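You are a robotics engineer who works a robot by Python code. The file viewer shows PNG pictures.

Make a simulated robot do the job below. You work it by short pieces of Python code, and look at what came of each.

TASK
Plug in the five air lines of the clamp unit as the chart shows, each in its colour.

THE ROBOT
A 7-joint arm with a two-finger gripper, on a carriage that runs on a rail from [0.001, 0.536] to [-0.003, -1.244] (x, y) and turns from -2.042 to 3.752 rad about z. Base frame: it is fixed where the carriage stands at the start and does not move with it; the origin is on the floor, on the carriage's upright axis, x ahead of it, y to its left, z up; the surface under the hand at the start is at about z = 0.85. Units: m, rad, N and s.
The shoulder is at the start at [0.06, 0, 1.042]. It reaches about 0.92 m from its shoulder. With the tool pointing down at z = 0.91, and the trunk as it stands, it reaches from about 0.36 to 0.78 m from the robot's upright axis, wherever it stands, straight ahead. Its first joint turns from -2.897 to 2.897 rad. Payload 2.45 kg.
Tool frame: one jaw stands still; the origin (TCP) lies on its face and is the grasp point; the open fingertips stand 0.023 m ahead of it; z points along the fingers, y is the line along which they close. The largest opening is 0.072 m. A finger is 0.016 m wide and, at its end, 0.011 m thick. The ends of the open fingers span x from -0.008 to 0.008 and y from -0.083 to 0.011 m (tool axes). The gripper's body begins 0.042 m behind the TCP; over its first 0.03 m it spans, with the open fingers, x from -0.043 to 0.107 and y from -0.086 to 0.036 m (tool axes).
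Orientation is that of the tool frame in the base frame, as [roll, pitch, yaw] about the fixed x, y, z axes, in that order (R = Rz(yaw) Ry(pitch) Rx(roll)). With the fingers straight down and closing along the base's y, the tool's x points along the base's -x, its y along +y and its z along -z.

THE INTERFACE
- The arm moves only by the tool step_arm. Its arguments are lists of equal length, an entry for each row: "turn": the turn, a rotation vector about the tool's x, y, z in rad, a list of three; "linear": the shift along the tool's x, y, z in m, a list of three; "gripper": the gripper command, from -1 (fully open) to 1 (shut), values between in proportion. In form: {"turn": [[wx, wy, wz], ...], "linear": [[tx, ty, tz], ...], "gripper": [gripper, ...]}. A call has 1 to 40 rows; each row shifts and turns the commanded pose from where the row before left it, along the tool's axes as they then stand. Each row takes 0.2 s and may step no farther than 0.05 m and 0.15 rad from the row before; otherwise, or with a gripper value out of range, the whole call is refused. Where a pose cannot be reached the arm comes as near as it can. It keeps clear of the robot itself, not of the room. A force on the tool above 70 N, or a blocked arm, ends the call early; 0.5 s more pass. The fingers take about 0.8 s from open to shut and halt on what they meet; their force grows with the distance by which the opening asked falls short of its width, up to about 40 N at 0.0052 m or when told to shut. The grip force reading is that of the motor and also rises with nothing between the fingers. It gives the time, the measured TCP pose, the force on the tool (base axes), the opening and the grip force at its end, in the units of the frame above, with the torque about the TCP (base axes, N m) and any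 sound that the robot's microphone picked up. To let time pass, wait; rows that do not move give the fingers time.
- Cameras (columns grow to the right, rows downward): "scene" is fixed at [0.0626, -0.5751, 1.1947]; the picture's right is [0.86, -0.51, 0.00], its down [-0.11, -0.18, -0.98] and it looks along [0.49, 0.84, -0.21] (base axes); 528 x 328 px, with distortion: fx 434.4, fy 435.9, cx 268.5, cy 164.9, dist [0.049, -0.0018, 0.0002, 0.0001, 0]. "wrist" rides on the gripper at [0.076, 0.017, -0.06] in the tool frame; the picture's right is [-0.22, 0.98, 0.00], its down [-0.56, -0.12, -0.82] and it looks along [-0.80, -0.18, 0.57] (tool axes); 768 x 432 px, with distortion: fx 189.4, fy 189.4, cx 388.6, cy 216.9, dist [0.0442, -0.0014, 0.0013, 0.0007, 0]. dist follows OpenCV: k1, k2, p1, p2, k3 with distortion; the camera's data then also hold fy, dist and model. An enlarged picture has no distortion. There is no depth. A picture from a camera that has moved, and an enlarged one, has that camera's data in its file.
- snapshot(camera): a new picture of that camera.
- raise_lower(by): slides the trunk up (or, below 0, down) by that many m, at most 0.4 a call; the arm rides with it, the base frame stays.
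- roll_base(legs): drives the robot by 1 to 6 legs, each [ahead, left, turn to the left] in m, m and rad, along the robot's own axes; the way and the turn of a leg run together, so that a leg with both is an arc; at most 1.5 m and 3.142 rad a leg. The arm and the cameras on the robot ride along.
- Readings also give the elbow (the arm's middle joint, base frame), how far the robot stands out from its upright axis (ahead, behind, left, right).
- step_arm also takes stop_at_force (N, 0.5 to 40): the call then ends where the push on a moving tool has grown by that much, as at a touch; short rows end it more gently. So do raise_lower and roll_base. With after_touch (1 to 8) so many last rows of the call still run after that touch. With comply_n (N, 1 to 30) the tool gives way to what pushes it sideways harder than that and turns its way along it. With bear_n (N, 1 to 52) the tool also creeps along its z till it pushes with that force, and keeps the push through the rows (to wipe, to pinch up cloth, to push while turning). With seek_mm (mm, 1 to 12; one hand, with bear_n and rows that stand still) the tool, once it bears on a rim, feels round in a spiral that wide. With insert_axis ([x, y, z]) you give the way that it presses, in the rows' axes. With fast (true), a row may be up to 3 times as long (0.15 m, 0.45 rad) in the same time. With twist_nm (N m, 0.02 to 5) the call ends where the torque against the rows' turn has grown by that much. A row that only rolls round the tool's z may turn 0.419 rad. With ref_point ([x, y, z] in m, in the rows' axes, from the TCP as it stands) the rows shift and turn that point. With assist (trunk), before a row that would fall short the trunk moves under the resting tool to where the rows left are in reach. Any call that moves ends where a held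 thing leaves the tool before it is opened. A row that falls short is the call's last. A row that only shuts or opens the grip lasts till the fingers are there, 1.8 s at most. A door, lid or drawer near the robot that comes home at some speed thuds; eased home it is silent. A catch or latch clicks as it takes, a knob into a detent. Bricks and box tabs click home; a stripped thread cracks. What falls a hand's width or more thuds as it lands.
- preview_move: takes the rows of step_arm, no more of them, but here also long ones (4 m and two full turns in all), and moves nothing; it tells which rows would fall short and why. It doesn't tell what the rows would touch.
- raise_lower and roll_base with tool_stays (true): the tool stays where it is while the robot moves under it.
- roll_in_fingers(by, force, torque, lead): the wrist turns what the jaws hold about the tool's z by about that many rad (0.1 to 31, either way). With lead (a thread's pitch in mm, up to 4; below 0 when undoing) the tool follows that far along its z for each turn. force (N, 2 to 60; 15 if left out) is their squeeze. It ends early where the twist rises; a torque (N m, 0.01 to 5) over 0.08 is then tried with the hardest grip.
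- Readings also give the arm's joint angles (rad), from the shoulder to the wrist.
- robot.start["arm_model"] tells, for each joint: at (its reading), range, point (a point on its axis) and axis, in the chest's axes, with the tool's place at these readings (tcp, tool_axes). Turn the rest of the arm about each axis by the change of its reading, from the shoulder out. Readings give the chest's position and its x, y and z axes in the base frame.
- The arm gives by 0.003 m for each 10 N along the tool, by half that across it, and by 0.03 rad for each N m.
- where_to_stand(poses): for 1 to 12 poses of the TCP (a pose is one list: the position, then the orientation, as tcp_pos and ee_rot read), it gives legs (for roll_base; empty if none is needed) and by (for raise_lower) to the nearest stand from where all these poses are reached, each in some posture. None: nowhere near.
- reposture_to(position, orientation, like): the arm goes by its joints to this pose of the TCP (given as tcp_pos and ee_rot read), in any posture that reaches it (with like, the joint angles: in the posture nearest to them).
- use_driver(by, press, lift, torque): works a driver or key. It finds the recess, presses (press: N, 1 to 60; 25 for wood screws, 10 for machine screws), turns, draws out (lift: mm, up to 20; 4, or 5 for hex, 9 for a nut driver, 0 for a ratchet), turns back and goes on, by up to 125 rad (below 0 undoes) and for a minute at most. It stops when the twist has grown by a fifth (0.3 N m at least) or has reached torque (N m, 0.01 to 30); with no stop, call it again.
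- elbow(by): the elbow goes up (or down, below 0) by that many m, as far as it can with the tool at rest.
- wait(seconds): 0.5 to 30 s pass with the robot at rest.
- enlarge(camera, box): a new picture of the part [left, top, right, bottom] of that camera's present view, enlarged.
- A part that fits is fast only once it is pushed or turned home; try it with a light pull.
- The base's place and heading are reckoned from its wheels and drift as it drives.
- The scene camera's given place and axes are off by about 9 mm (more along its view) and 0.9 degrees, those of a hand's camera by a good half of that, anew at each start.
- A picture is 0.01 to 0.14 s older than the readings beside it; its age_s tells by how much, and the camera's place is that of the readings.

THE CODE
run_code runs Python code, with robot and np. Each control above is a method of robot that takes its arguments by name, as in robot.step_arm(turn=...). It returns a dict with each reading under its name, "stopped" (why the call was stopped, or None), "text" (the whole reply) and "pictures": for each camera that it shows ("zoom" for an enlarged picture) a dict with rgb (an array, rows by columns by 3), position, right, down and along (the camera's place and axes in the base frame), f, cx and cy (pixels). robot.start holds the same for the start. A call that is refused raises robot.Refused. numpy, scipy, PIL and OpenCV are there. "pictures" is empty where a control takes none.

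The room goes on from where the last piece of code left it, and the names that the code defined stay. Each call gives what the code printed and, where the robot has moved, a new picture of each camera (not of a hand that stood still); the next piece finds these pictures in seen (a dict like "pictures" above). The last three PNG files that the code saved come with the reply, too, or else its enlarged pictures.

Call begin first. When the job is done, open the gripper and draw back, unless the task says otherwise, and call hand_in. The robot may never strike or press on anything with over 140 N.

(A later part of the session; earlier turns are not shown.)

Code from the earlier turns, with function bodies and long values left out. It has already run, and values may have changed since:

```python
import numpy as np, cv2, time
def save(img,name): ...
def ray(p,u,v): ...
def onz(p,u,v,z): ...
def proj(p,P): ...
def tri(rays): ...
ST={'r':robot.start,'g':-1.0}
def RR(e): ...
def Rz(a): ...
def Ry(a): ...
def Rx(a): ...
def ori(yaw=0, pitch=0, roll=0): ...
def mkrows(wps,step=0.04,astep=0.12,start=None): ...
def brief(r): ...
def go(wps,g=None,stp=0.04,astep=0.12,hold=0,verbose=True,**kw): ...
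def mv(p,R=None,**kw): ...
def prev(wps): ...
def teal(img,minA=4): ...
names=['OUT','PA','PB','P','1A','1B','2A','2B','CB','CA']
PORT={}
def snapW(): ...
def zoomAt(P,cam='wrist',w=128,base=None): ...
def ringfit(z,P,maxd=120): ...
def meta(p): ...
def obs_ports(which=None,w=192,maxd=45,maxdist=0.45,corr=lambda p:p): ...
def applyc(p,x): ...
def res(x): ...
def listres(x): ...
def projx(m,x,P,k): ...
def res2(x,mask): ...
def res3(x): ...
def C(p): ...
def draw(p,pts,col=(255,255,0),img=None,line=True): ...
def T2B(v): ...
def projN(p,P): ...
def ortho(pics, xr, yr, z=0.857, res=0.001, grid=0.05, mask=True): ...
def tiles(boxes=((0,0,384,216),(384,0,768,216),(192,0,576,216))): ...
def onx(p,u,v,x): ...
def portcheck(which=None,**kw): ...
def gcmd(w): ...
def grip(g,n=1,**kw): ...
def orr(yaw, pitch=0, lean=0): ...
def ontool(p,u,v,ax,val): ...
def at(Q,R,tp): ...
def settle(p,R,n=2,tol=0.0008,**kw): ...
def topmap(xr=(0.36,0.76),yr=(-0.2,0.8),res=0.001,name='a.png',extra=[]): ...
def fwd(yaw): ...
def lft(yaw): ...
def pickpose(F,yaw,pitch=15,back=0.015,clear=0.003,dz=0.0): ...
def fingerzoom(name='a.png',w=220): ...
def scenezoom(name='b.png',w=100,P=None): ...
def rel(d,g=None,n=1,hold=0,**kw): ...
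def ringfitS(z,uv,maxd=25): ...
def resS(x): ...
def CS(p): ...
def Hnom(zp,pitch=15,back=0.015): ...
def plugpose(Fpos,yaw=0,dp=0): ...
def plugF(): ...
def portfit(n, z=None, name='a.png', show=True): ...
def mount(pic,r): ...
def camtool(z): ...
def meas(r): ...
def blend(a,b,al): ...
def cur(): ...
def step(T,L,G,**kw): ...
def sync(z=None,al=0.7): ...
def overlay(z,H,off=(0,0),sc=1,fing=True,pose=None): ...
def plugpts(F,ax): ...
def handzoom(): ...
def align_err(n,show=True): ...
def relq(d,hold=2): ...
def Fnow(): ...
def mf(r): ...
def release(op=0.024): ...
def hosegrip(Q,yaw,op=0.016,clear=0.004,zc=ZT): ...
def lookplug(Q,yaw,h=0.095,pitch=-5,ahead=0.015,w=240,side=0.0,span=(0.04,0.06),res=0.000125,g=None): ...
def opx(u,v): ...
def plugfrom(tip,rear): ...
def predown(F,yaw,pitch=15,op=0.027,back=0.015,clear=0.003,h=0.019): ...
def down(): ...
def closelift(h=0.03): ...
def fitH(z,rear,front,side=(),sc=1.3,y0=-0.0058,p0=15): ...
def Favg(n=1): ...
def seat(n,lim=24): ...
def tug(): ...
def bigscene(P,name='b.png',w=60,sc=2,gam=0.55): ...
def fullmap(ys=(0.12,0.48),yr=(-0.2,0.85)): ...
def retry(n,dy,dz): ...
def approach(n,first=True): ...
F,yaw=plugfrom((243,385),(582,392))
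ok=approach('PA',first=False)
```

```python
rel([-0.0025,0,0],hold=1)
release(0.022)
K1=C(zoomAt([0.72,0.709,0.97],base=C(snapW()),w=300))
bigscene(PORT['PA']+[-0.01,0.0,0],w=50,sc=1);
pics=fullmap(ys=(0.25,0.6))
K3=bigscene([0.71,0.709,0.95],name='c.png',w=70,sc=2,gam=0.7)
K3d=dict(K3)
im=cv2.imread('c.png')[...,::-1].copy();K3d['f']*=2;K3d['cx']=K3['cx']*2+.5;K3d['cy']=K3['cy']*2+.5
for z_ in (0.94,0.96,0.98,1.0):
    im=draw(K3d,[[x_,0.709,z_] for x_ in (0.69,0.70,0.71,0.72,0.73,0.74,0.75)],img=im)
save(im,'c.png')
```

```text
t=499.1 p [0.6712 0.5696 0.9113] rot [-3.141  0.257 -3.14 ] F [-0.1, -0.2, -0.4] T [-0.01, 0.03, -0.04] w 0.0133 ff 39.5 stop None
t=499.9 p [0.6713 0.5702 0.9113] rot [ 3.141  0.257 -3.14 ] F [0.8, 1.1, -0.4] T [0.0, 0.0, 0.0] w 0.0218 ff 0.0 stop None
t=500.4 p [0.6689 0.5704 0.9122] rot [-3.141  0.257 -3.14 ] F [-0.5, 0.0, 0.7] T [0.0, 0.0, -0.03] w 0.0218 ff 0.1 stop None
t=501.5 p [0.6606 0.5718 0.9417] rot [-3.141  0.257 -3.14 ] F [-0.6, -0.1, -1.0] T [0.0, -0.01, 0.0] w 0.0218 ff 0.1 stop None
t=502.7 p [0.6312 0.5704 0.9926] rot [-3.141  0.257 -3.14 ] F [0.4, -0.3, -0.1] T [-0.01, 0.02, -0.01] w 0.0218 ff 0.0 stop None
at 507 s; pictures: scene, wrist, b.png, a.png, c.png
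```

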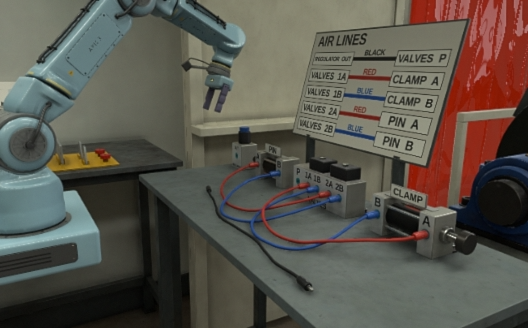

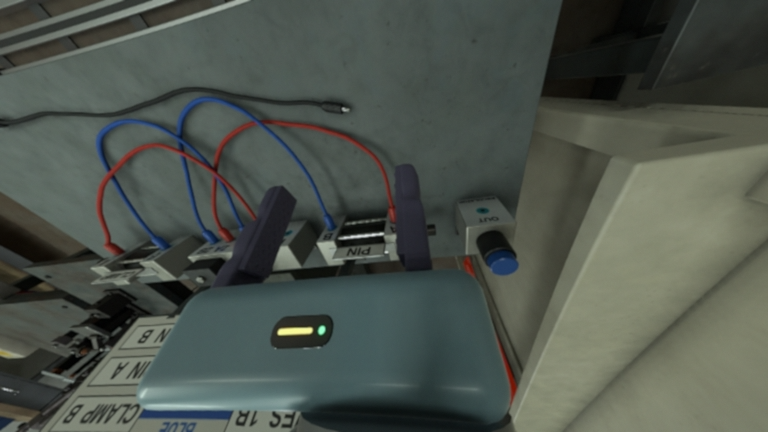

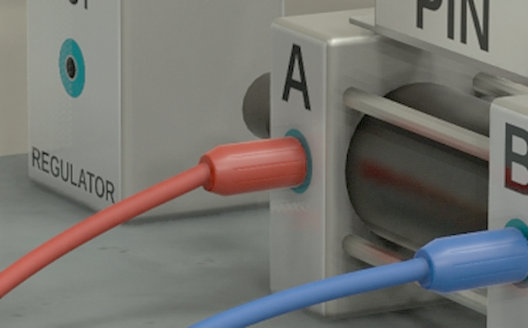

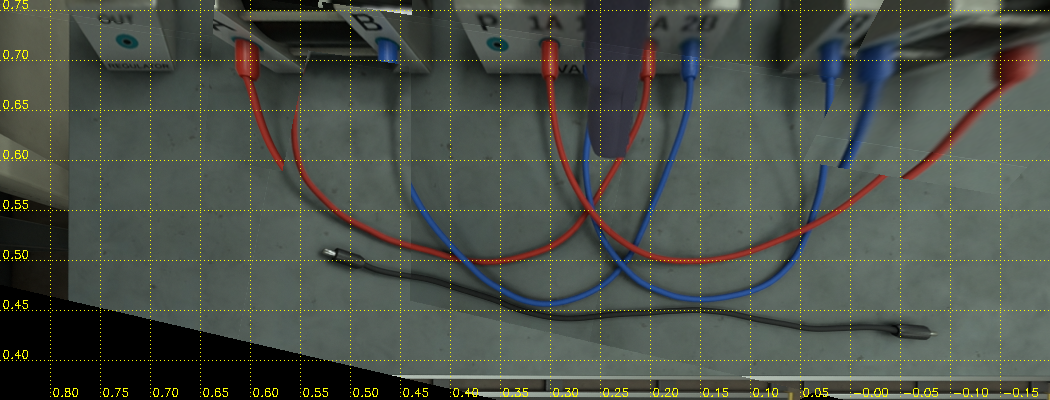

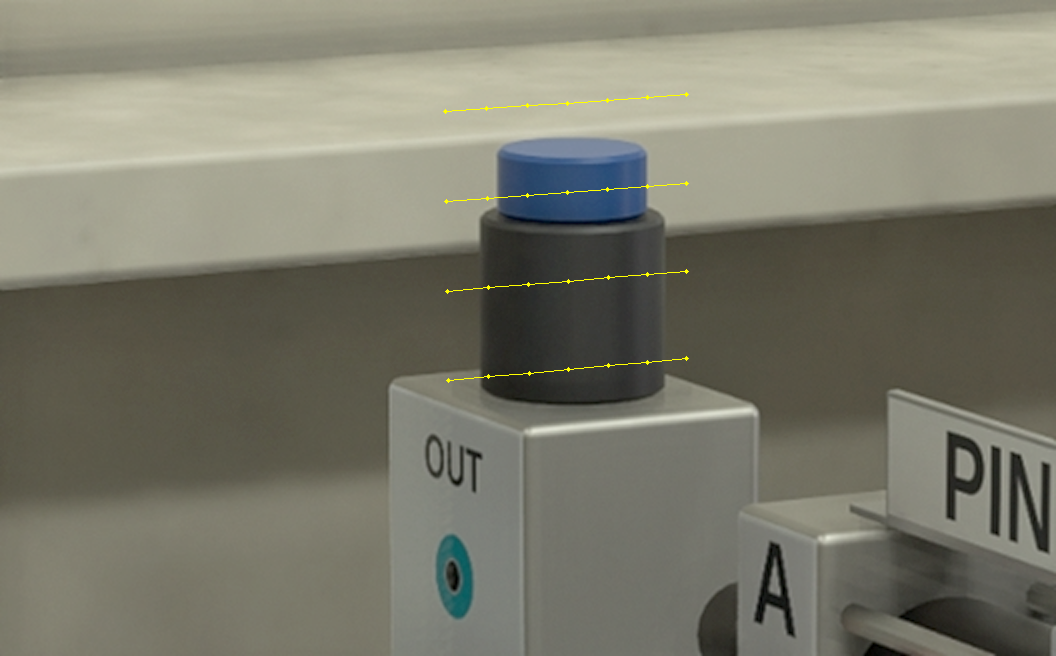

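```python
go([([0.53,0.55,1.05],ori(35,-10))],g=gcmd(0.023),verbose=False)
z1=lookplug([0.503,0.505],72,h=0.10,w=320,span=(0.05,0.07),res=0.000143)
```

```text
t=510.6 p [0.5072 0.5205 0.9572] rot [-3.138 -0.086 -1.881] F [0.5, 0.3, -0.3] T [0.0, 0.0, 0.0] w 0.0232 ff 0.0 stop None
at 511 s; pictures: scene, wrist, b.png
```

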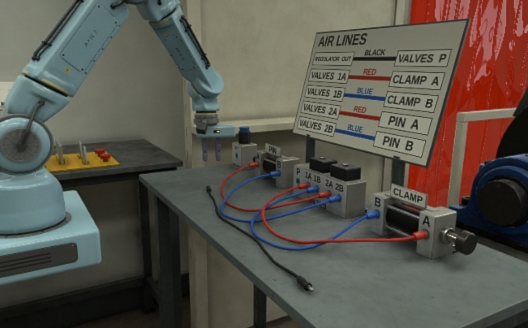

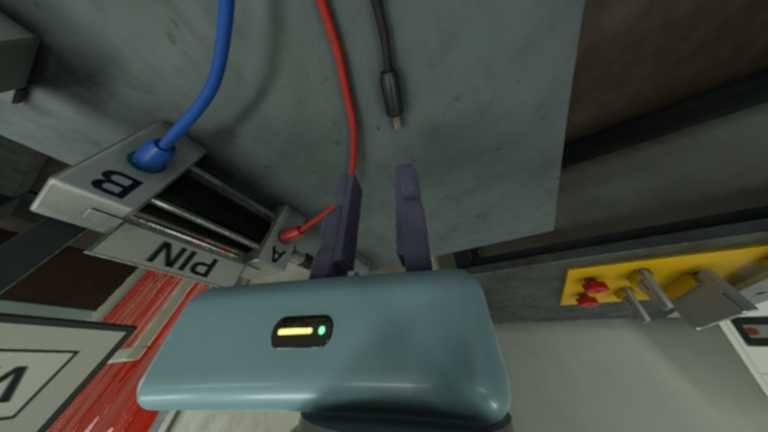

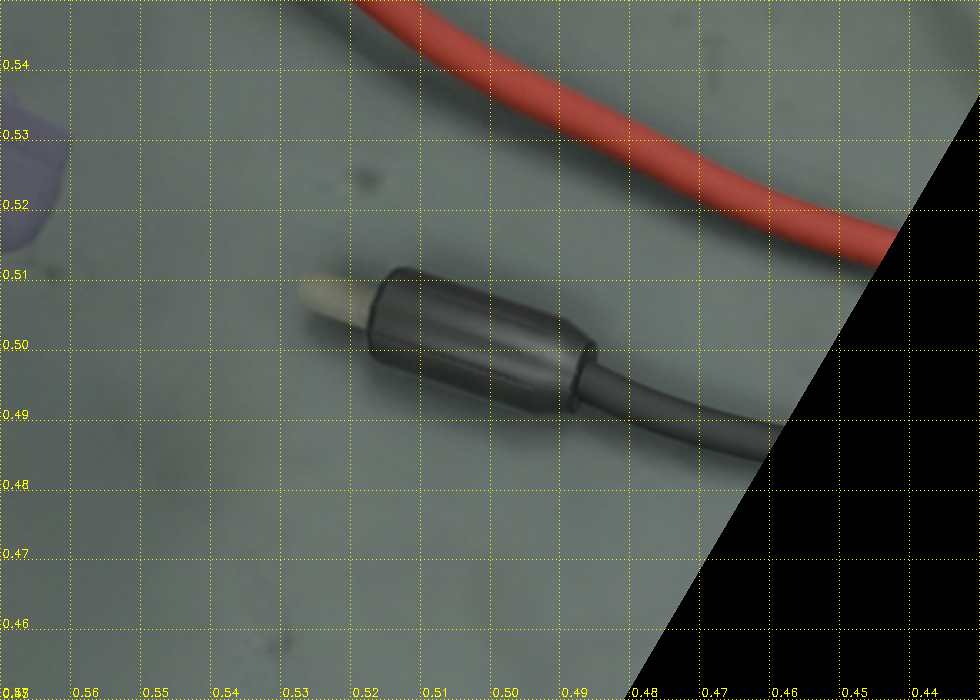

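```python
F,yaw=plugfrom((298,290),(584,378))
predown(F,yaw,pitch=20,op=0.023,back=0.0165,clear=0.003);down();fingerzoom('c.png');closelift(0.012)
H=Hnom(0.0182,20,0.0165);H[1]=-0.006
go([plugpose([0.485,0.58,0.875],88),plugpose([0.475,0.70,0.88],88)],stp=0.012,astep=0.08,hold=2)
save(overlay(handzoom(),H,sc=1.3),'a.png');scenezoom(w=300,P=[0.5,0.35,0.86]);
```

```text
F [0.5049 0.5155] yaw 72.89727103094765 len 0.04279022622048169
t=514.0 p [0.4887 0.497  0.8925] rot [-3.14   0.353 -1.869] F [0.0, 1.6, -0.5] T [-0.02, -0.02, 0.01] w 0.0232 ff 0.2 stop None
target [0.4884 0.4968 0.8933]
t=517.4 p [0.487  0.4973 0.8748] rot [ 3.141  0.352 -1.871] F [-0.3, -0.9, 0.8] T [-0.01, 0.03, 0.0] w 0.0232 ff 0.2 stop stopped in row 7: the force on the tool changed by as much as was asked; the commanded pose now lies on the row's line, as far along as the tool got
target [0.4884 0.4968 0.8743]
t=517.8 p [0.487  0.4974 0.8748] rot [ 3.141  0.352 -1.871] F [-0.3, 0.2, -0.5] T [0.0, 0.01, 0.0] w 0.0232 ff 0.0 stop None
t=518.4 p [0.4871 0.4974 0.8748] rot [ 3.141  0.354 -1.871] F [0.3, 0.3, 2.5] T [0.01, 0.0, -0.02] w 0.017 ff 0.0 stop None
t=519.4 p [0.487  0.4974 0.8748] rot [ 3.14   0.352 -1.869] F [-0.4, -0.5, 3.1] T [0.02, -0.02, -0.02] w 0.0132 ff 39.6 stop None
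t=520.5 p [0.4865 0.4966 0.8868] rot [ 3.14   0.352 -1.869] F [-0.4, 0.3, 0.6] T [-0.03, 0.0, 0.0] w 0.0132 ff 39.9 stop None
t=524.5 p [0.4673 0.6763 0.897 ] rot [ 3.14   0.346 -1.607] F [0.2, -0.3, -0.6] T [0.03, 0.01, 0.03] w 0.0132 ff 40.0 stop None
at 524 s; pictures: scene, wrist, c.png, a.png, b.png
```

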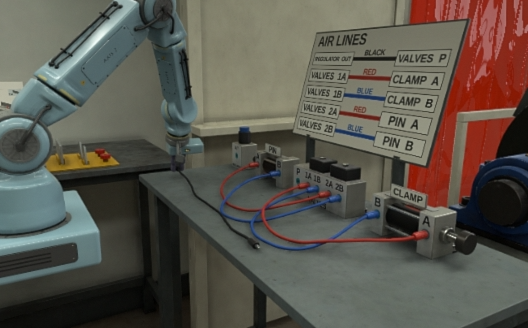

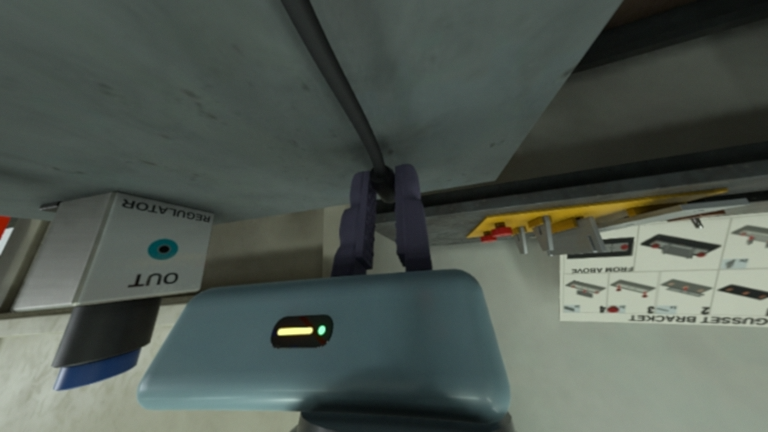

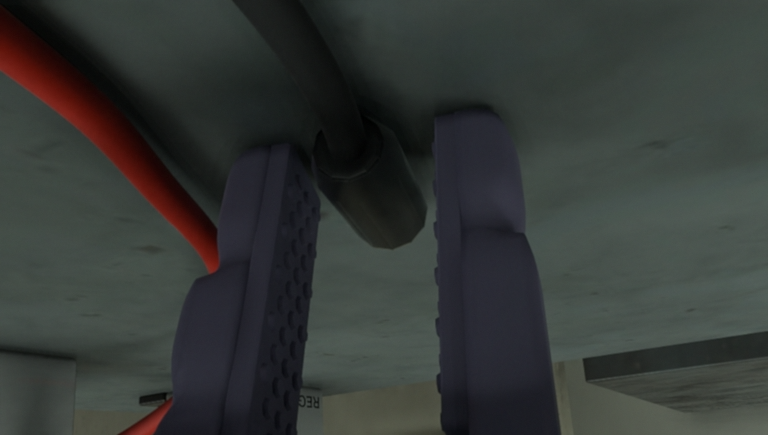

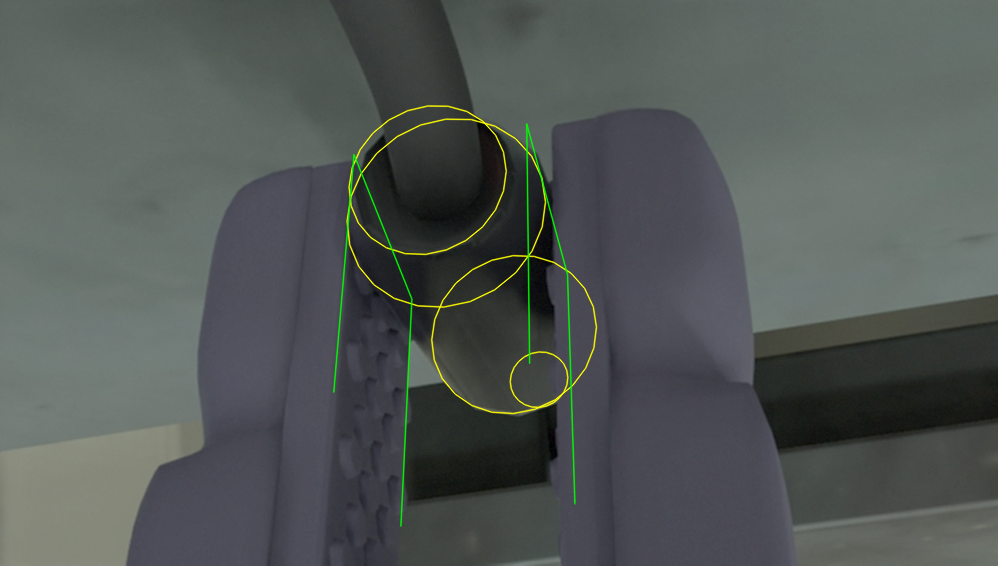

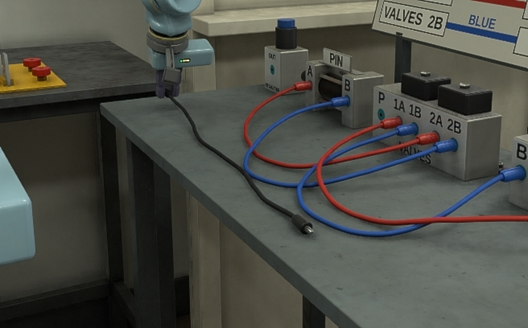

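```python
go([plugpose([0.495,0.745,0.89],65),plugpose([0.56,0.755,0.90],28),plugpose([0.62,0.735,0.90],5),plugpose(PORT['OUT']+[-0.04,0.008,-0.002])],stp=0.012,astep=0.08,hold=2)
e=align_err('OUT');scenezoom(w=300,P=[0.55,0.45,0.86]);
```

```text
t=529.7 p [0.6289 0.7244 0.9089] rot [-3.141  0.348  3.141] F [-0.3, -0.1, -0.6] T [0.01, -0.01, -0.01] w 0.0132 ff 39.7 stop None
OUT [0.6908 0.7091 0.8927] d mm [ 0.   0.1 -2.3] seen 0.68 inside 0.991
tip [0.663  0.7178 0.8898] port-tip mm [27.7633 -8.7299  2.9205] axis [ 1.     -0.001  -0.0018]
at 530 s; pictures: scene, wrist, a.png, b.png
```

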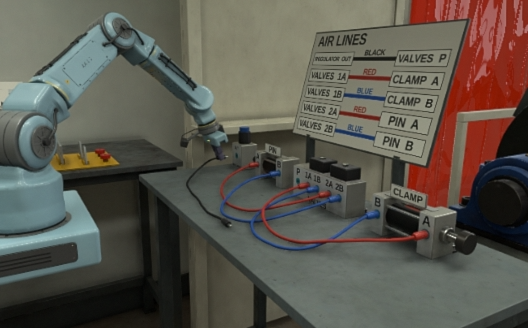

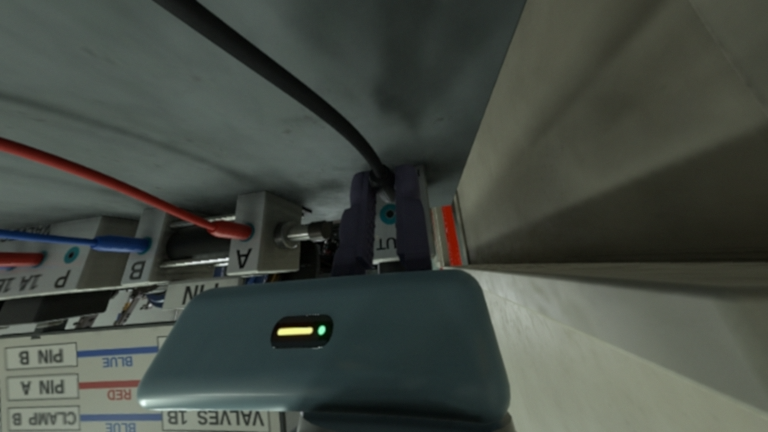

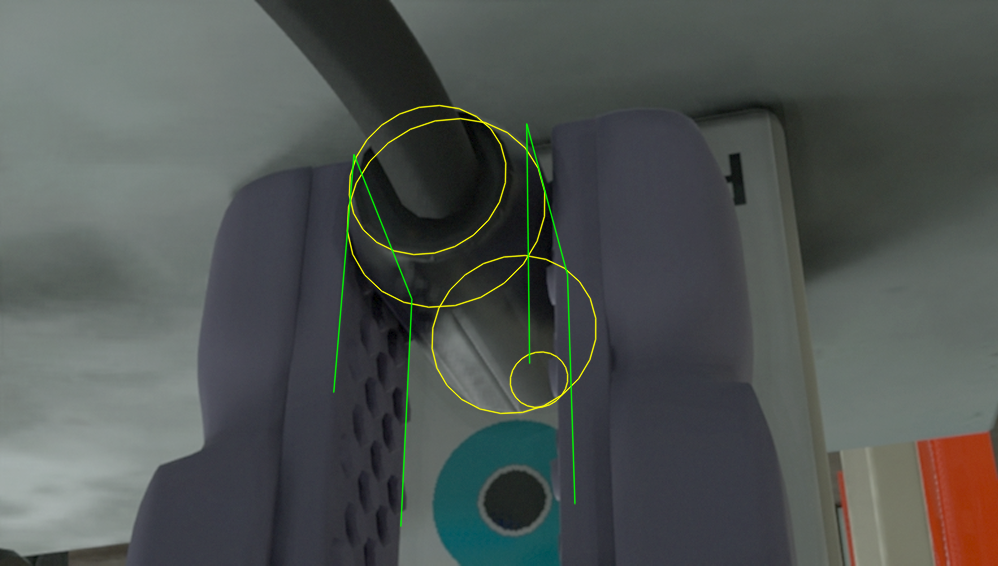

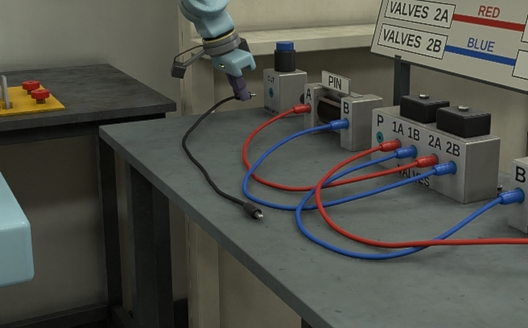

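```python
H[2]-=0.0001
ok=approach('OUT',first=False);print(ok)
if ok: seat('OUT',lim=20);tug()
bigscene(PORT['OUT']+[-0.01,0,0.035],w=75);
```

```text
OUT [0.6908 0.7091 0.8927] d mm [ 0.   0.1 -2.3] seen 0.68 inside 0.991
tip [0.663  0.7178 0.8899] port-tip mm [27.7974 -8.73    2.8265] axis [ 1.     -0.001  -0.0018]
t=530.8 p [0.6401 0.7151 0.911 ] rot [-3.141  0.348 -3.14 ] F [0.1, 0.5, -0.3] T [0.04, 0.03, -0.01] w 0.0132 ff 39.6 stop None
OUT [0.6908 0.7103 0.8944] d mm [ 0.   1.3 -0.6] seen 0.26 inside 0.990
tip [0.6752 0.7098 0.8941] port-tip mm [15.6327  0.4834  0.3448] axis [ 1.      0.0007 -0.0012]
t=532.1 p [0.6519 0.7153 0.913 ] rot [-3.141  0.348 -3.14 ] F [-0.8, 0.4, -0.1] T [0.02, -0.01, -0.01] w 0.0132 ff 39.1 stop None
OUT [0.6908 0.7095 0.8933] d mm [ 0.   0.5 -1.7] seen 0.22 inside 0.992
tip [0.6856 0.7097 0.8937] port-tip mm [ 5.189  -0.1657 -0.4298] axis [ 1.     -0.0005 -0.0018]
t=535.9 p [0.6634 0.7159 0.9131] rot [-3.139  0.344  3.141] F [-1.1, 0.0, -0.3] T [-0.01, -0.04, 0.0] w 0.0132 ff 40.0 stop stopped in row 16: the force on the tool changed by as much as was asked; the commanded pose now lies on the row's line, as far along as the tool got
F [0.6862 0.7099 0.8952] pin in by mm 7.396214425919867
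True
0 gap 5.9 [-6.58 -0.96  0.54] 0.0132
1 gap 4.6 [-9.98 -0.95  1.18] 0.0132
2 gap 2.8 [-12.49  -1.45   1.21] 0.0132
3 gap -0.4 [-9.94 -0.37  0.46] 0.0132
4 gap -0.6 [-11.72  -0.41   0.61] 0.0132
5 gap -1.1 [-18.32  -1.65   0.62] 0.0132
6 gap -1.9 [-22.87  -2.     0.79] 0.0132
unload [-3.23  1.56 -0.36]
pull [ 3.74  1.3  -0.78] [0.6914 0.7096 0.8935]
press [-15.91  -2.58   0.56] [0.6919 0.7086 0.8943]
rest [-6.63  0.09 -0.24]
at 545 s; pictures: scene, wrist, a.png, b.png
```

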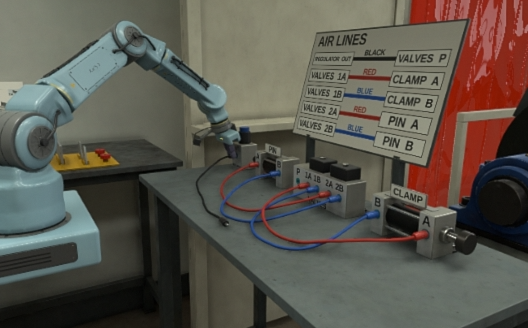

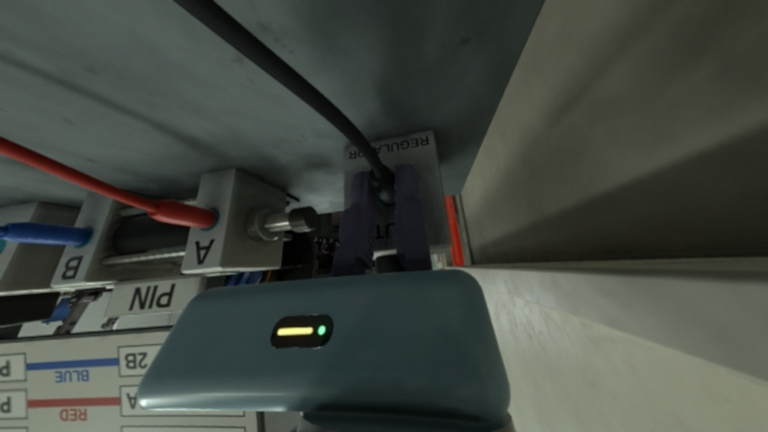

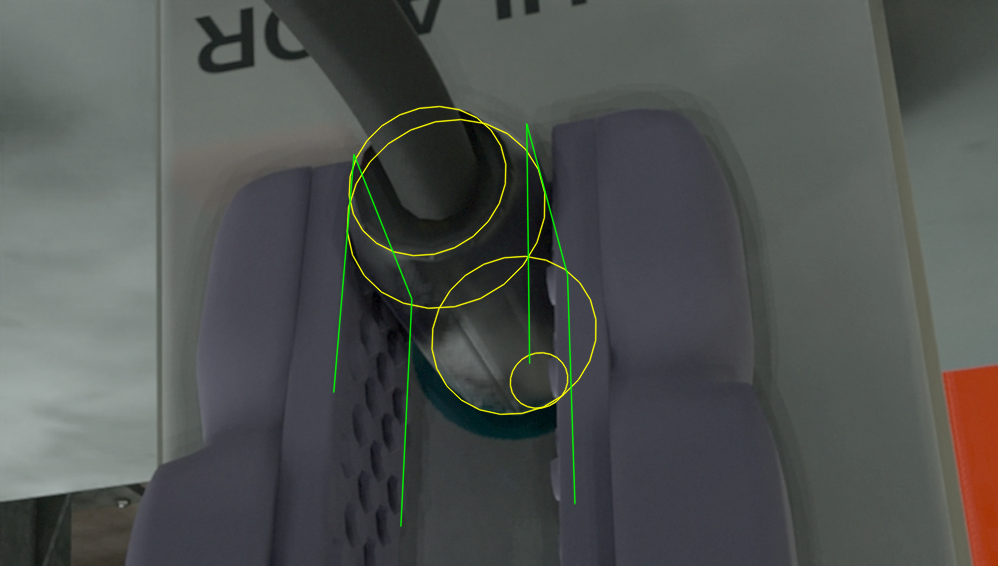

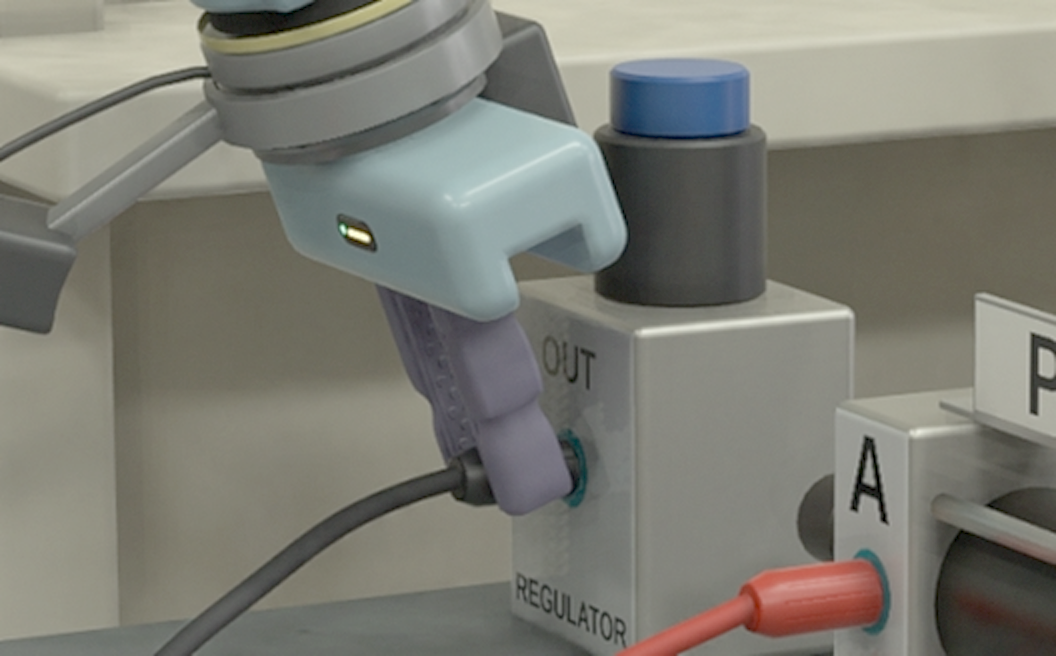

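```python
rel([-0.002,0,0],hold=1)
release(0.022)
bigscene(PORT['OUT']+[-0.01,0.0,0],name='c.png',w=50,sc=1);
mv([0.55,0.5,1.09],ori(0,-22),g=-1,hold=2)
pics=topmap(yr=(0,0.85))
```

```text
t=545.3 p [0.6698 0.7149 0.9124] rot [ 3.141  0.345 -3.139] F [-3.3, 1.1, -0.8] T [0.02, 0.02, -0.01] w 0.0132 ff 40.1 stop None
t=546.3 p [0.6704 0.7154 0.9124] rot [ 3.14   0.345 -3.139] F [-1.9, 2.6, -0.4] T [0.02, 0.0, -0.01] w 0.0226 ff 0.0 stop None
t=547.1 p [0.6679 0.7185 0.9126] rot [ 3.141  0.345 -3.139] F [0.2, 0.7, 0.2] T [0.02, -0.01, 0.02] w 0.0226 ff 0.1 stop None
t=548.2 p [0.6598 0.72   0.9422] rot [ 3.141  0.345 -3.139] F [0.0, 0.1, 0.4] T [0.01, -0.03, 0.01] w 0.0226 ff 0.0 stop None
t=549.3 p [0.6283 0.7197 0.9921] rot [ 3.141  0.345 -3.141] F [-0.3, 0.1, -0.1] T [0.0, -0.01, -0.05] w 0.0226 ff 0.0 stop None
t=551.2 p [0.551  0.5025 1.0902] rot [-3.139 -0.377  3.135] F [-0.3, 0.1, -0.7] T [-0.01, -0.01, -0.04] w 0.0721 ff 0.0 stop None
at 551 s; pictures: scene, wrist, c.png, a.png
```

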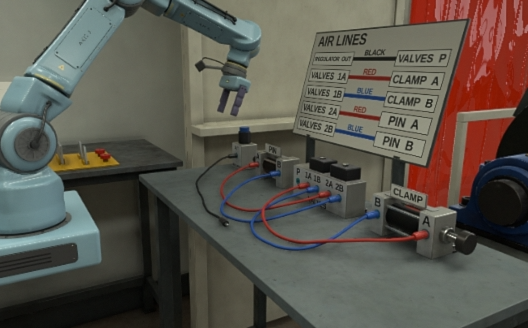

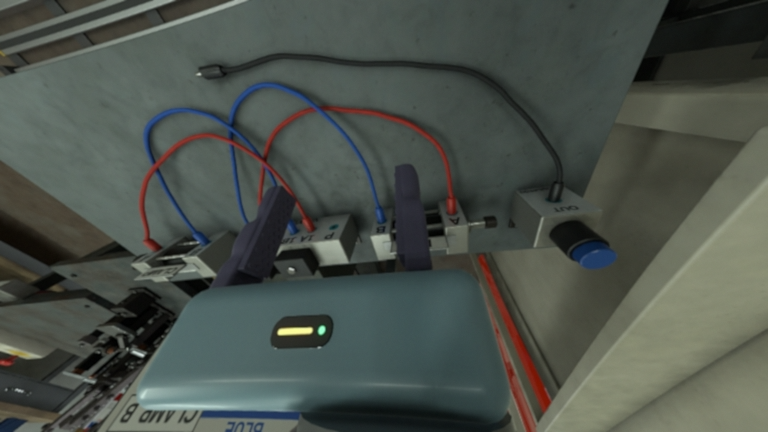

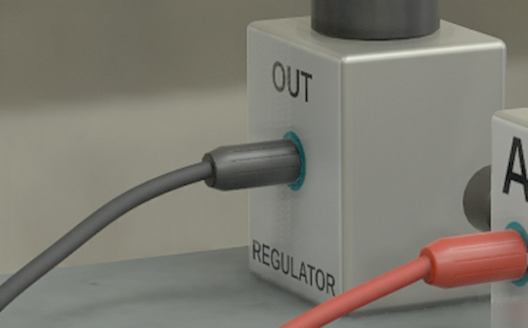

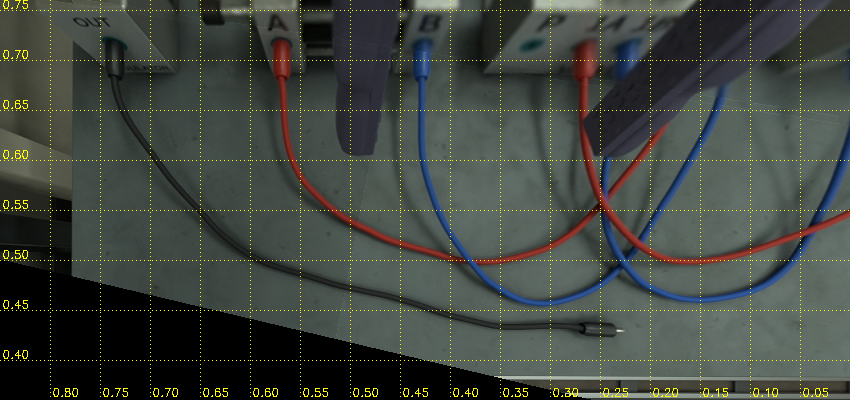

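```python
go([([0.48,0.35,1.05],ori(-45,-10))],g=gcmd(0.026),verbose=False)
z1=lookplug([0.431,0.25],-92,h=0.10,w=300,span=(0.05,0.07),res=0.000143)
```

```text
t=555.2 p [0.4304 0.2351 0.957 ] rot [ 3.14  -0.087  1.533] F [0.5, 0.4, -0.7] T [0.01, 0.01, 0.0] w 0.0266 ff 0.0 stop None
at 555 s; pictures: scene, wrist, b.png
```

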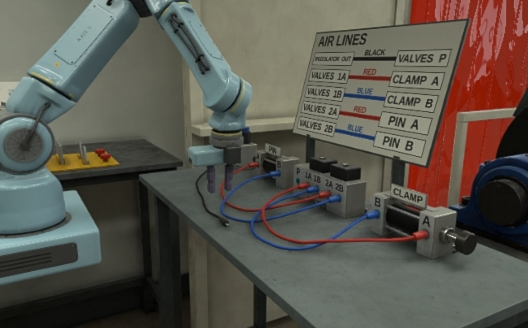

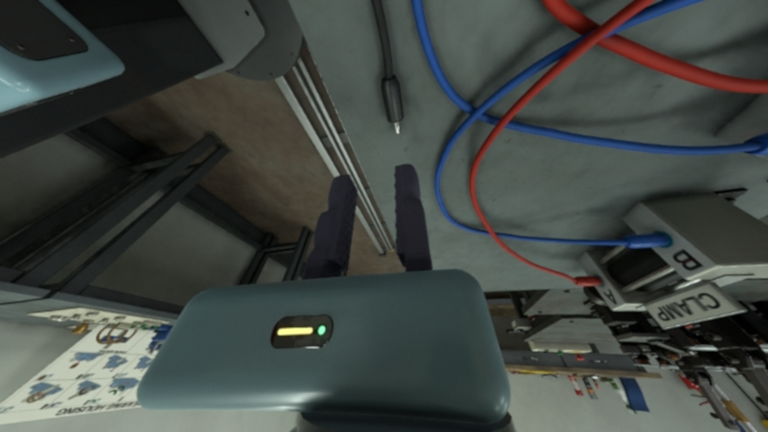

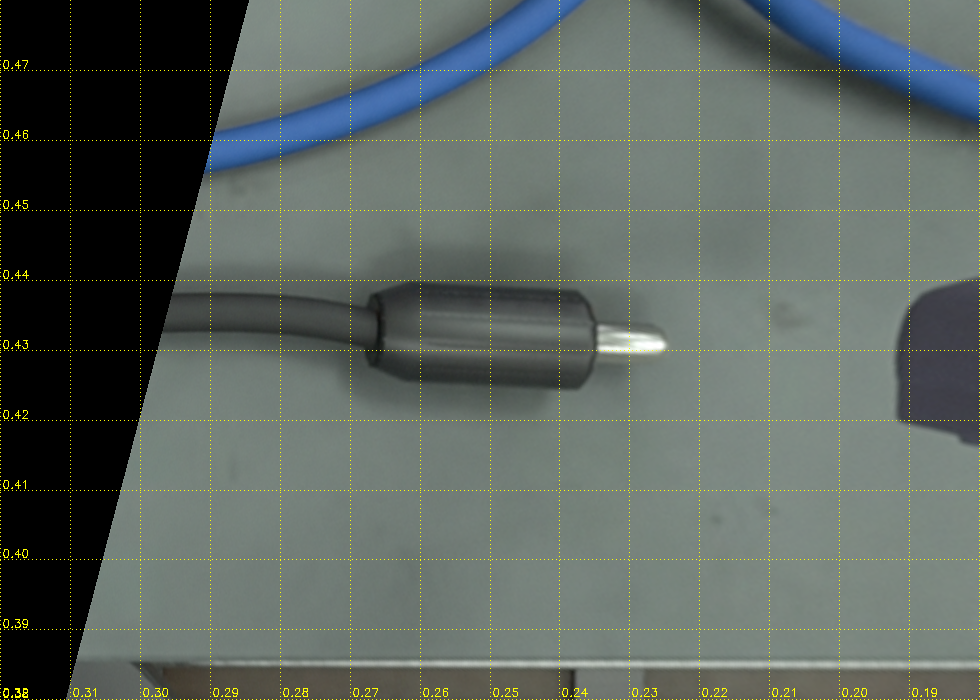

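```python
F,yaw=plugfrom((667,342),(373,329))
predown(F,yaw,op=0.026,back=0.0155);down();fingerzoom('c.png');closelift(0.015)
H=Hnom(0.0181,15,0.0155);H[1]=-0.006
go([plugpose([0.44,0.27,0.915],-85),plugpose([0.50,0.305,0.965],-55),plugpose([0.58,0.34,0.96],-20),plugpose([0.635,0.35,0.925],-3),plugpose(PORT['P']+[-0.04,0.008,-0.002])],stp=0.012,astep=0.08,hold=2)
e=align_err('P');scenezoom(w=260);
```

```text
F [0.4316 0.2366] yaw -92.53183762245004 len 0.042083080269866145
t=558.3 p [0.4419 0.256  0.8943] rot [-3.141  0.263  1.536] F [-0.4, -0.6, -0.3] T [-0.01, 0.01, -0.04] w 0.0266 ff 0.1 stop None
target [0.4428 0.2562 0.8933]
t=561.8 p [0.4417 0.2567 0.8748] rot [-3.141  0.261  1.526] F [0.3, -0.2, 0.5] T [-0.03, 0.02, -0.02] w 0.0266 ff 0.1 stop stopped in row 8: the force on the tool changed by as much as was asked; the commanded pose now lies on the row's line, as far along as the tool got
target [0.4428 0.2562 0.8743]
t=562.3 p [0.4416 0.2567 0.8748] rot [-3.141  0.261  1.526] F [0.8, 0.5, 4.1] T [0.04, 0.12, -0.01] w 0.0266 ff 0.1 stop None
t=562.9 p [0.4412 0.2568 0.8748] rot [-3.141  0.261  1.526] F [-0.4, 0.9, 3.2] T [0.0, 0.01, 0.0] w 0.0162 ff 0.1 stop None
t=564.3 p [0.4417 0.2566 0.8748] rot [-3.141  0.259  1.526] F [-0.9, 0.8, 2.7] T [0.03, 0.01, 0.03] w 0.0132 ff 39.9 stop None
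t=565.4 p [0.4414 0.2559 0.8886] rot [-3.141  0.261  1.528] F [0.3, -0.4, -0.3] T [0.01, -0.04, 0.0] w 0.0132 ff 39.6 stop None
t=571.9 p [0.6312 0.3548 0.9077] rot [-3.139  0.261  3.141] F [0.3, 0.7, -0.5] T [0.0, 0.0, -0.03] w 0.0132 ff 40.5 stop None
P [0.6913 0.3415 0.8941] d mm [ 0.  -0.3  0. ] seen 0.35 inside 0.990
tip [0.664  0.3488 0.8897] port-tip mm [27.3128 -7.346   4.4311] axis [ 1.     -0.0007  0.0013]
at 572 s; pictures: scene, wrist, c.png, a.png, b.png
```

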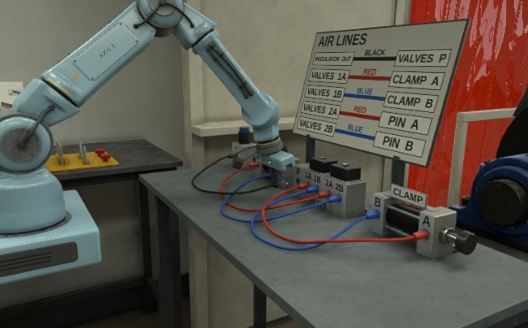

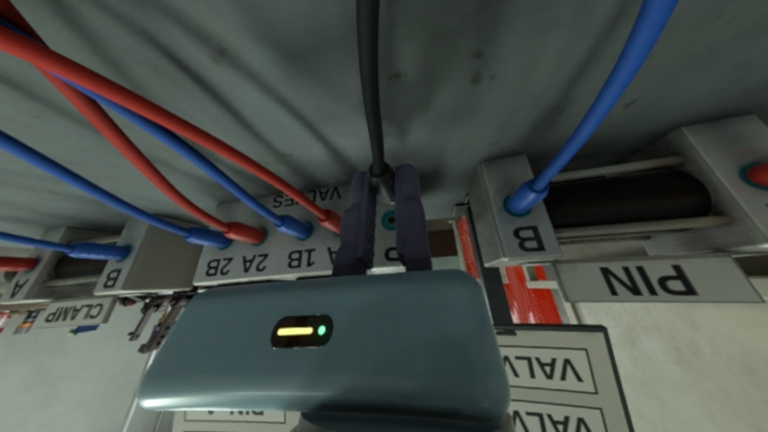

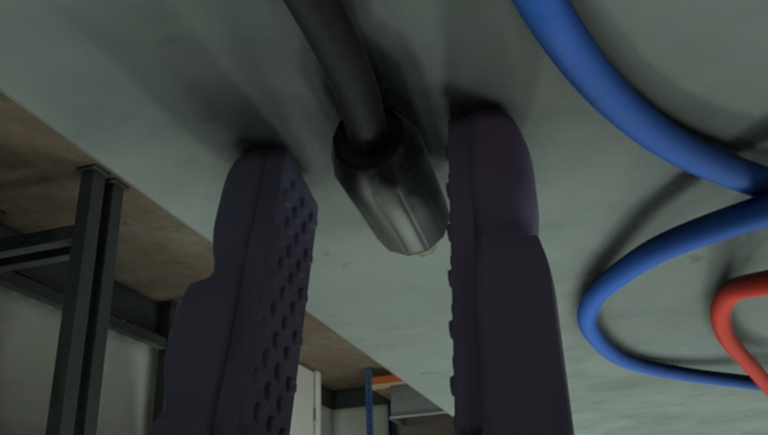

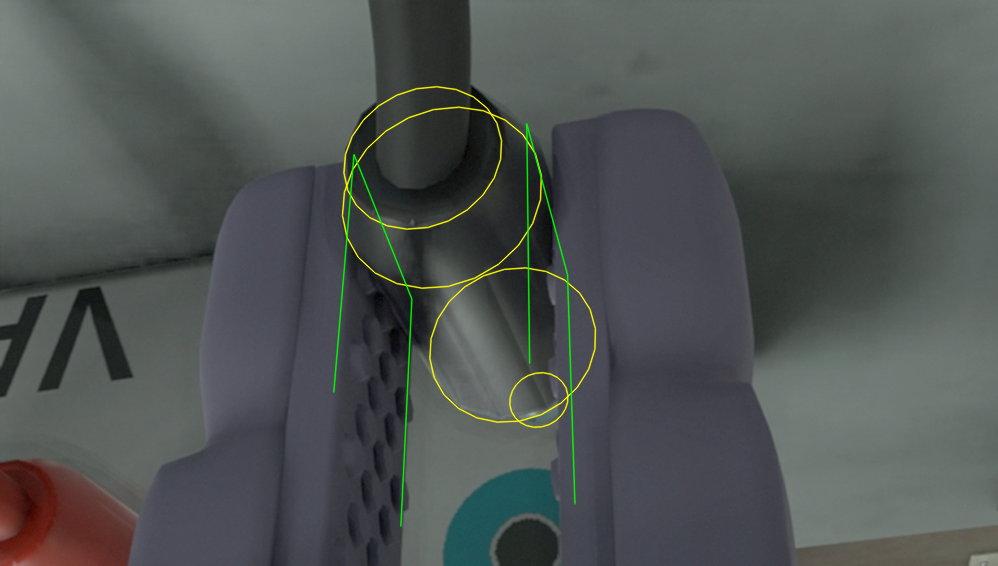

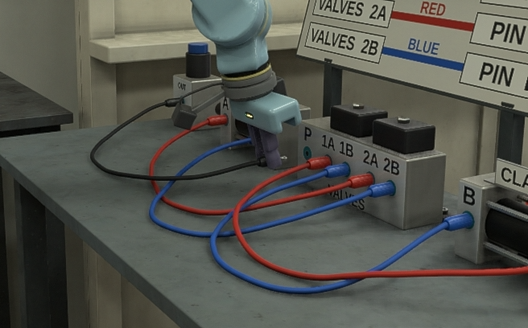

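```python
H[2]+=0.0003
ok=approach('P',first=False);print(ok)
if ok: seat('P',lim=20);tug()
bigscene(PORT['P']+[-0.01,0,0],w=44);
```

```text
P [0.6913 0.3415 0.8941] d mm [ 0.  -0.3  0. ] seen 0.35 inside 0.990
tip [0.6641 0.3488 0.8894] port-tip mm [27.2348 -7.3451  4.7208] axis [ 1.     -0.0007  0.0013]
t=573.0 p [0.6423 0.3488 0.9124] rot [-3.141  0.261  3.141] F [-0.3, 0.6, -0.6] T [0.02, -0.01, -0.01] w 0.0132 ff 39.7 stop None
P [0.6913 0.3406 0.8941] d mm [ 0.  -1.2  0. ] seen 0.38 inside 0.989
tip [0.6754 0.342  0.8944] port-tip mm [15.9181 -1.3669 -0.3141] axis [ 1.     -0.002  -0.0014]
t=574.3 p [0.6523 0.3469 0.9125] rot [-3.141  0.261  3.141] F [0.0, 0.0, -0.6] T [-0.01, 0.0, -0.02] w 0.0132 ff 39.5 stop None
P [0.6913 0.3409 0.8932] d mm [ 0.  -0.9 -0.9] seen 0.26 inside 0.959
tip [0.6845 0.3407 0.8941] port-tip mm [ 6.8262  0.2201 -0.8914] axis [ 1.     -0.0018 -0.0017]
t=574.9 p [0.6543 0.3477 0.9113] rot [-3.141  0.259  3.141] F [-0.4, -0.8, -0.1] T [-0.02, 0.0, -0.01] w 0.0132 ff 39.9 stop None
t=578.4 p [0.6659 0.3474 0.9117] rot [-3.139  0.255  3.14 ] F [-0.3, 0.7, -0.7] T [0.05, 0.01, -0.01] w 0.0132 ff 39.6 stop stopped in row 15: the force on the tool changed by as much as was asked; the commanded pose now lies on the row's line, as far along as the tool got
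F [0.6855 0.3406 0.8936] pin in by mm 6.2499725870091005
True
0 gap 6.3 [-6.11  0.    0.57] 0.0132
1 gap 3.4 [-9.14 -1.63  0.66] 0.0132
2 gap 2.3 [-12.74  -0.55   0.61] 0.0132
3 gap -0.6 [-9.94  0.05 -0.32] 0.0132
4 gap -1.5 [-13.9    0.61   1.1 ] 0.0132
5 gap -1.5 [-17.25   0.39   1.26] 0.0132
6 gap -1.2 [-24.59  -0.78   2.12] 0.0132
unload [-2.04 -1.41 -1.18]
pull [ 6.09 -1.32 -0.74] [0.6922 0.3417 0.8939]
press [-14.83  -0.11   1.28] [0.6927 0.3406 0.8935]
rest [-2.38 -1.67 -2.04]
at 588 s; pictures: scene, wrist, a.png, b.png
```

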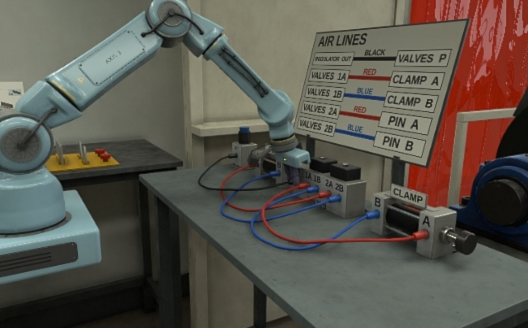

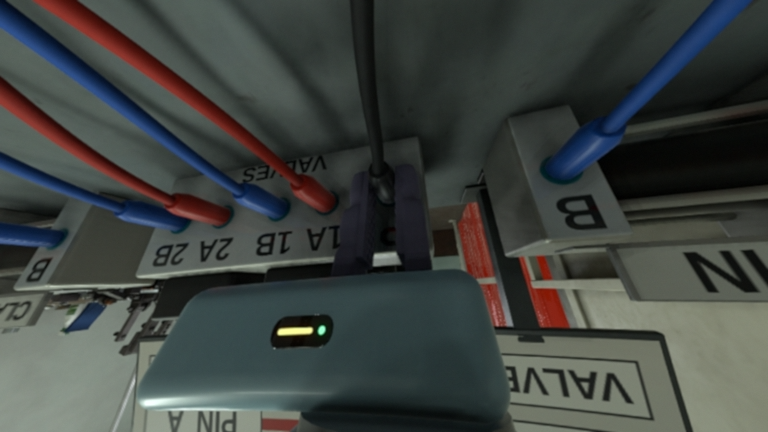

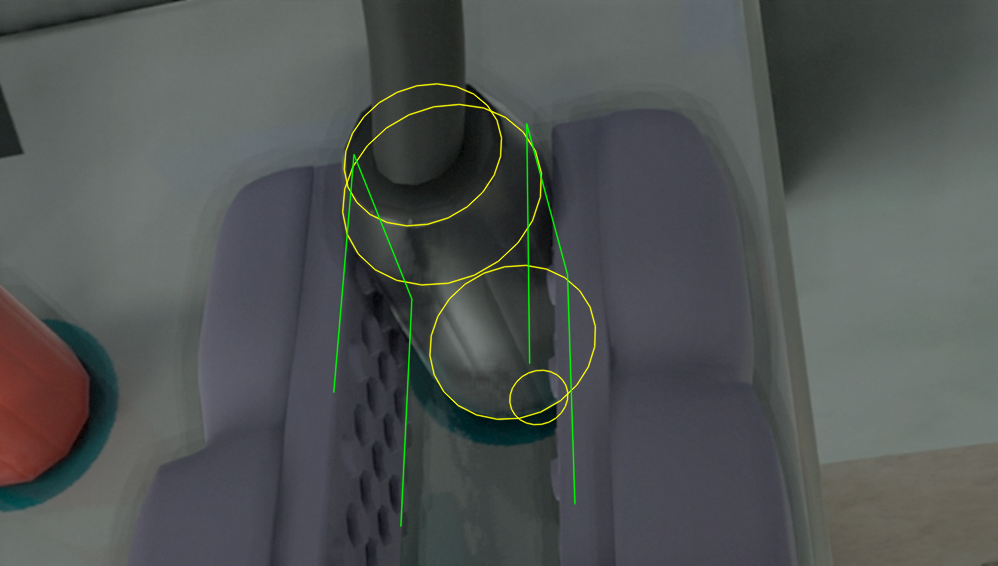

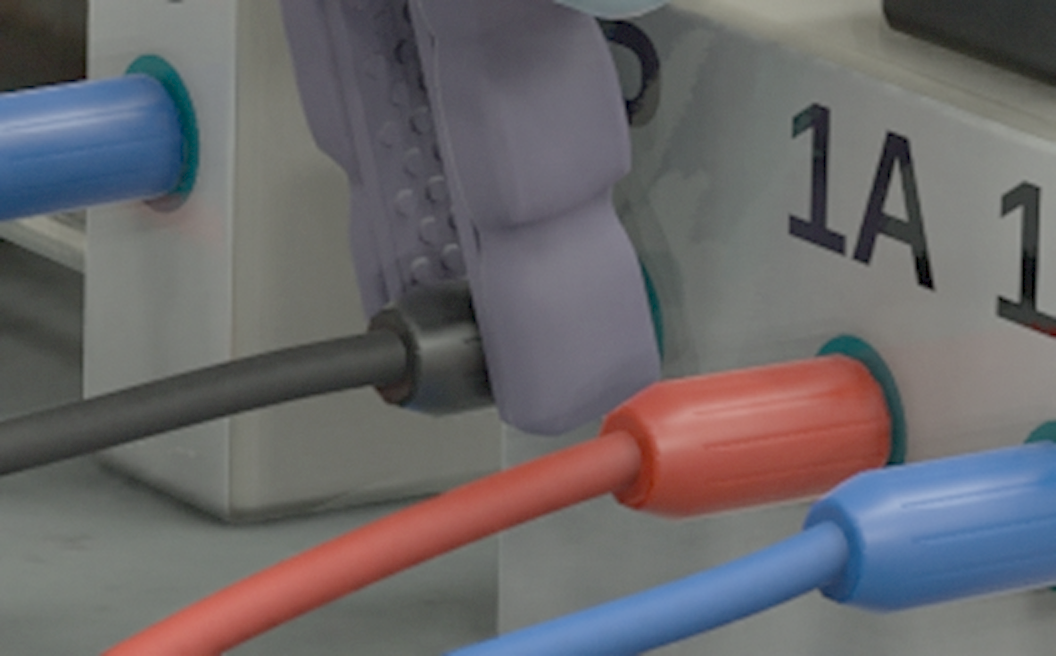

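```python
release(0.022)
mv([0.52,0.33,1.16],ori(0,-15),g=-1,hold=2)
r=robot.wait(seconds=5);ST['r']=r;brief(r)
sb=CS(robot.snapshot(camera='scene')['pictures']['scene'])
ims=[]
for n in names:
    z=zoomAt(PORT[n]+[-0.012,0,0.006],cam='scene',base=sb,w=52 if n not in('CA','CB') else 70)
    im=(255*(z['rgb']/255.)**0.6).astype(np.uint8)[:,80:448].copy();im=cv2.resize(im,(276,246));cv2.putText(im,n,(5,240),0,0.7,(255,255,0),2);ims.append(im)
save(np.vstack([np.hstack(ims[:5]),np.hstack(ims[5:])]),'b.png')
z=robot.enlarge(camera='wrist',box=[150,40,650,290])['pictures']['zoom'];save(z['rgb'][::-1,::-1],'a.png')
z=robot.enlarge(camera='scene',box=[180,100,480,286])['pictures']['zoom'];save(cv2.resize(z['rgb'],None,fx=2,fy=2,interpolation=cv2.INTER_CUBIC),'c.png')
```

```text
t=589.0 p [0.6737 0.3482 0.9136] rot [-3.141  0.265 -3.138] F [0.1, 0.1, 0.3] T [-0.01, -0.01, -0.03] w 0.0223 ff 0.3 stop None
t=589.6 p [0.6701 0.3504 0.9121] rot [-3.141  0.263 -3.138] F [-0.3, -0.3, -0.4] T [0.0, 0.0, 0.01] w 0.0223 ff 0.1 stop None
t=590.6 p [0.6622 0.3521 0.9427] rot [-3.141  0.265 -3.138] F [0.3, 0.0, -0.2] T [0.02, 0.04, -0.01] w 0.0223 ff 0.1 stop None
t=591.7 p [0.6322 0.3508 0.9923] rot [-3.141  0.265 -3.138] F [-0.1, -0.1, -0.3] T [0.03, -0.02, -0.01] w 0.0223 ff 0.1 stop None
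t=593.5 p [0.5213 0.3288 1.1593] rot [-3.14  -0.256  3.138] F [1.0, 0.1, -0.2] T [-0.01, 0.0, 0.02] w 0.0723 ff 0.1 stop None
t=598.5 p [0.5214 0.3289 1.1591] rot [-3.141 -0.26   3.138] F [-0.2, 0.3, 0.3] T [0.03, -0.02, 0.02] w 0.0723 ff 0.0 stop None
at 598 s; pictures: scene, wrist, b.png, a.png, c.png
```

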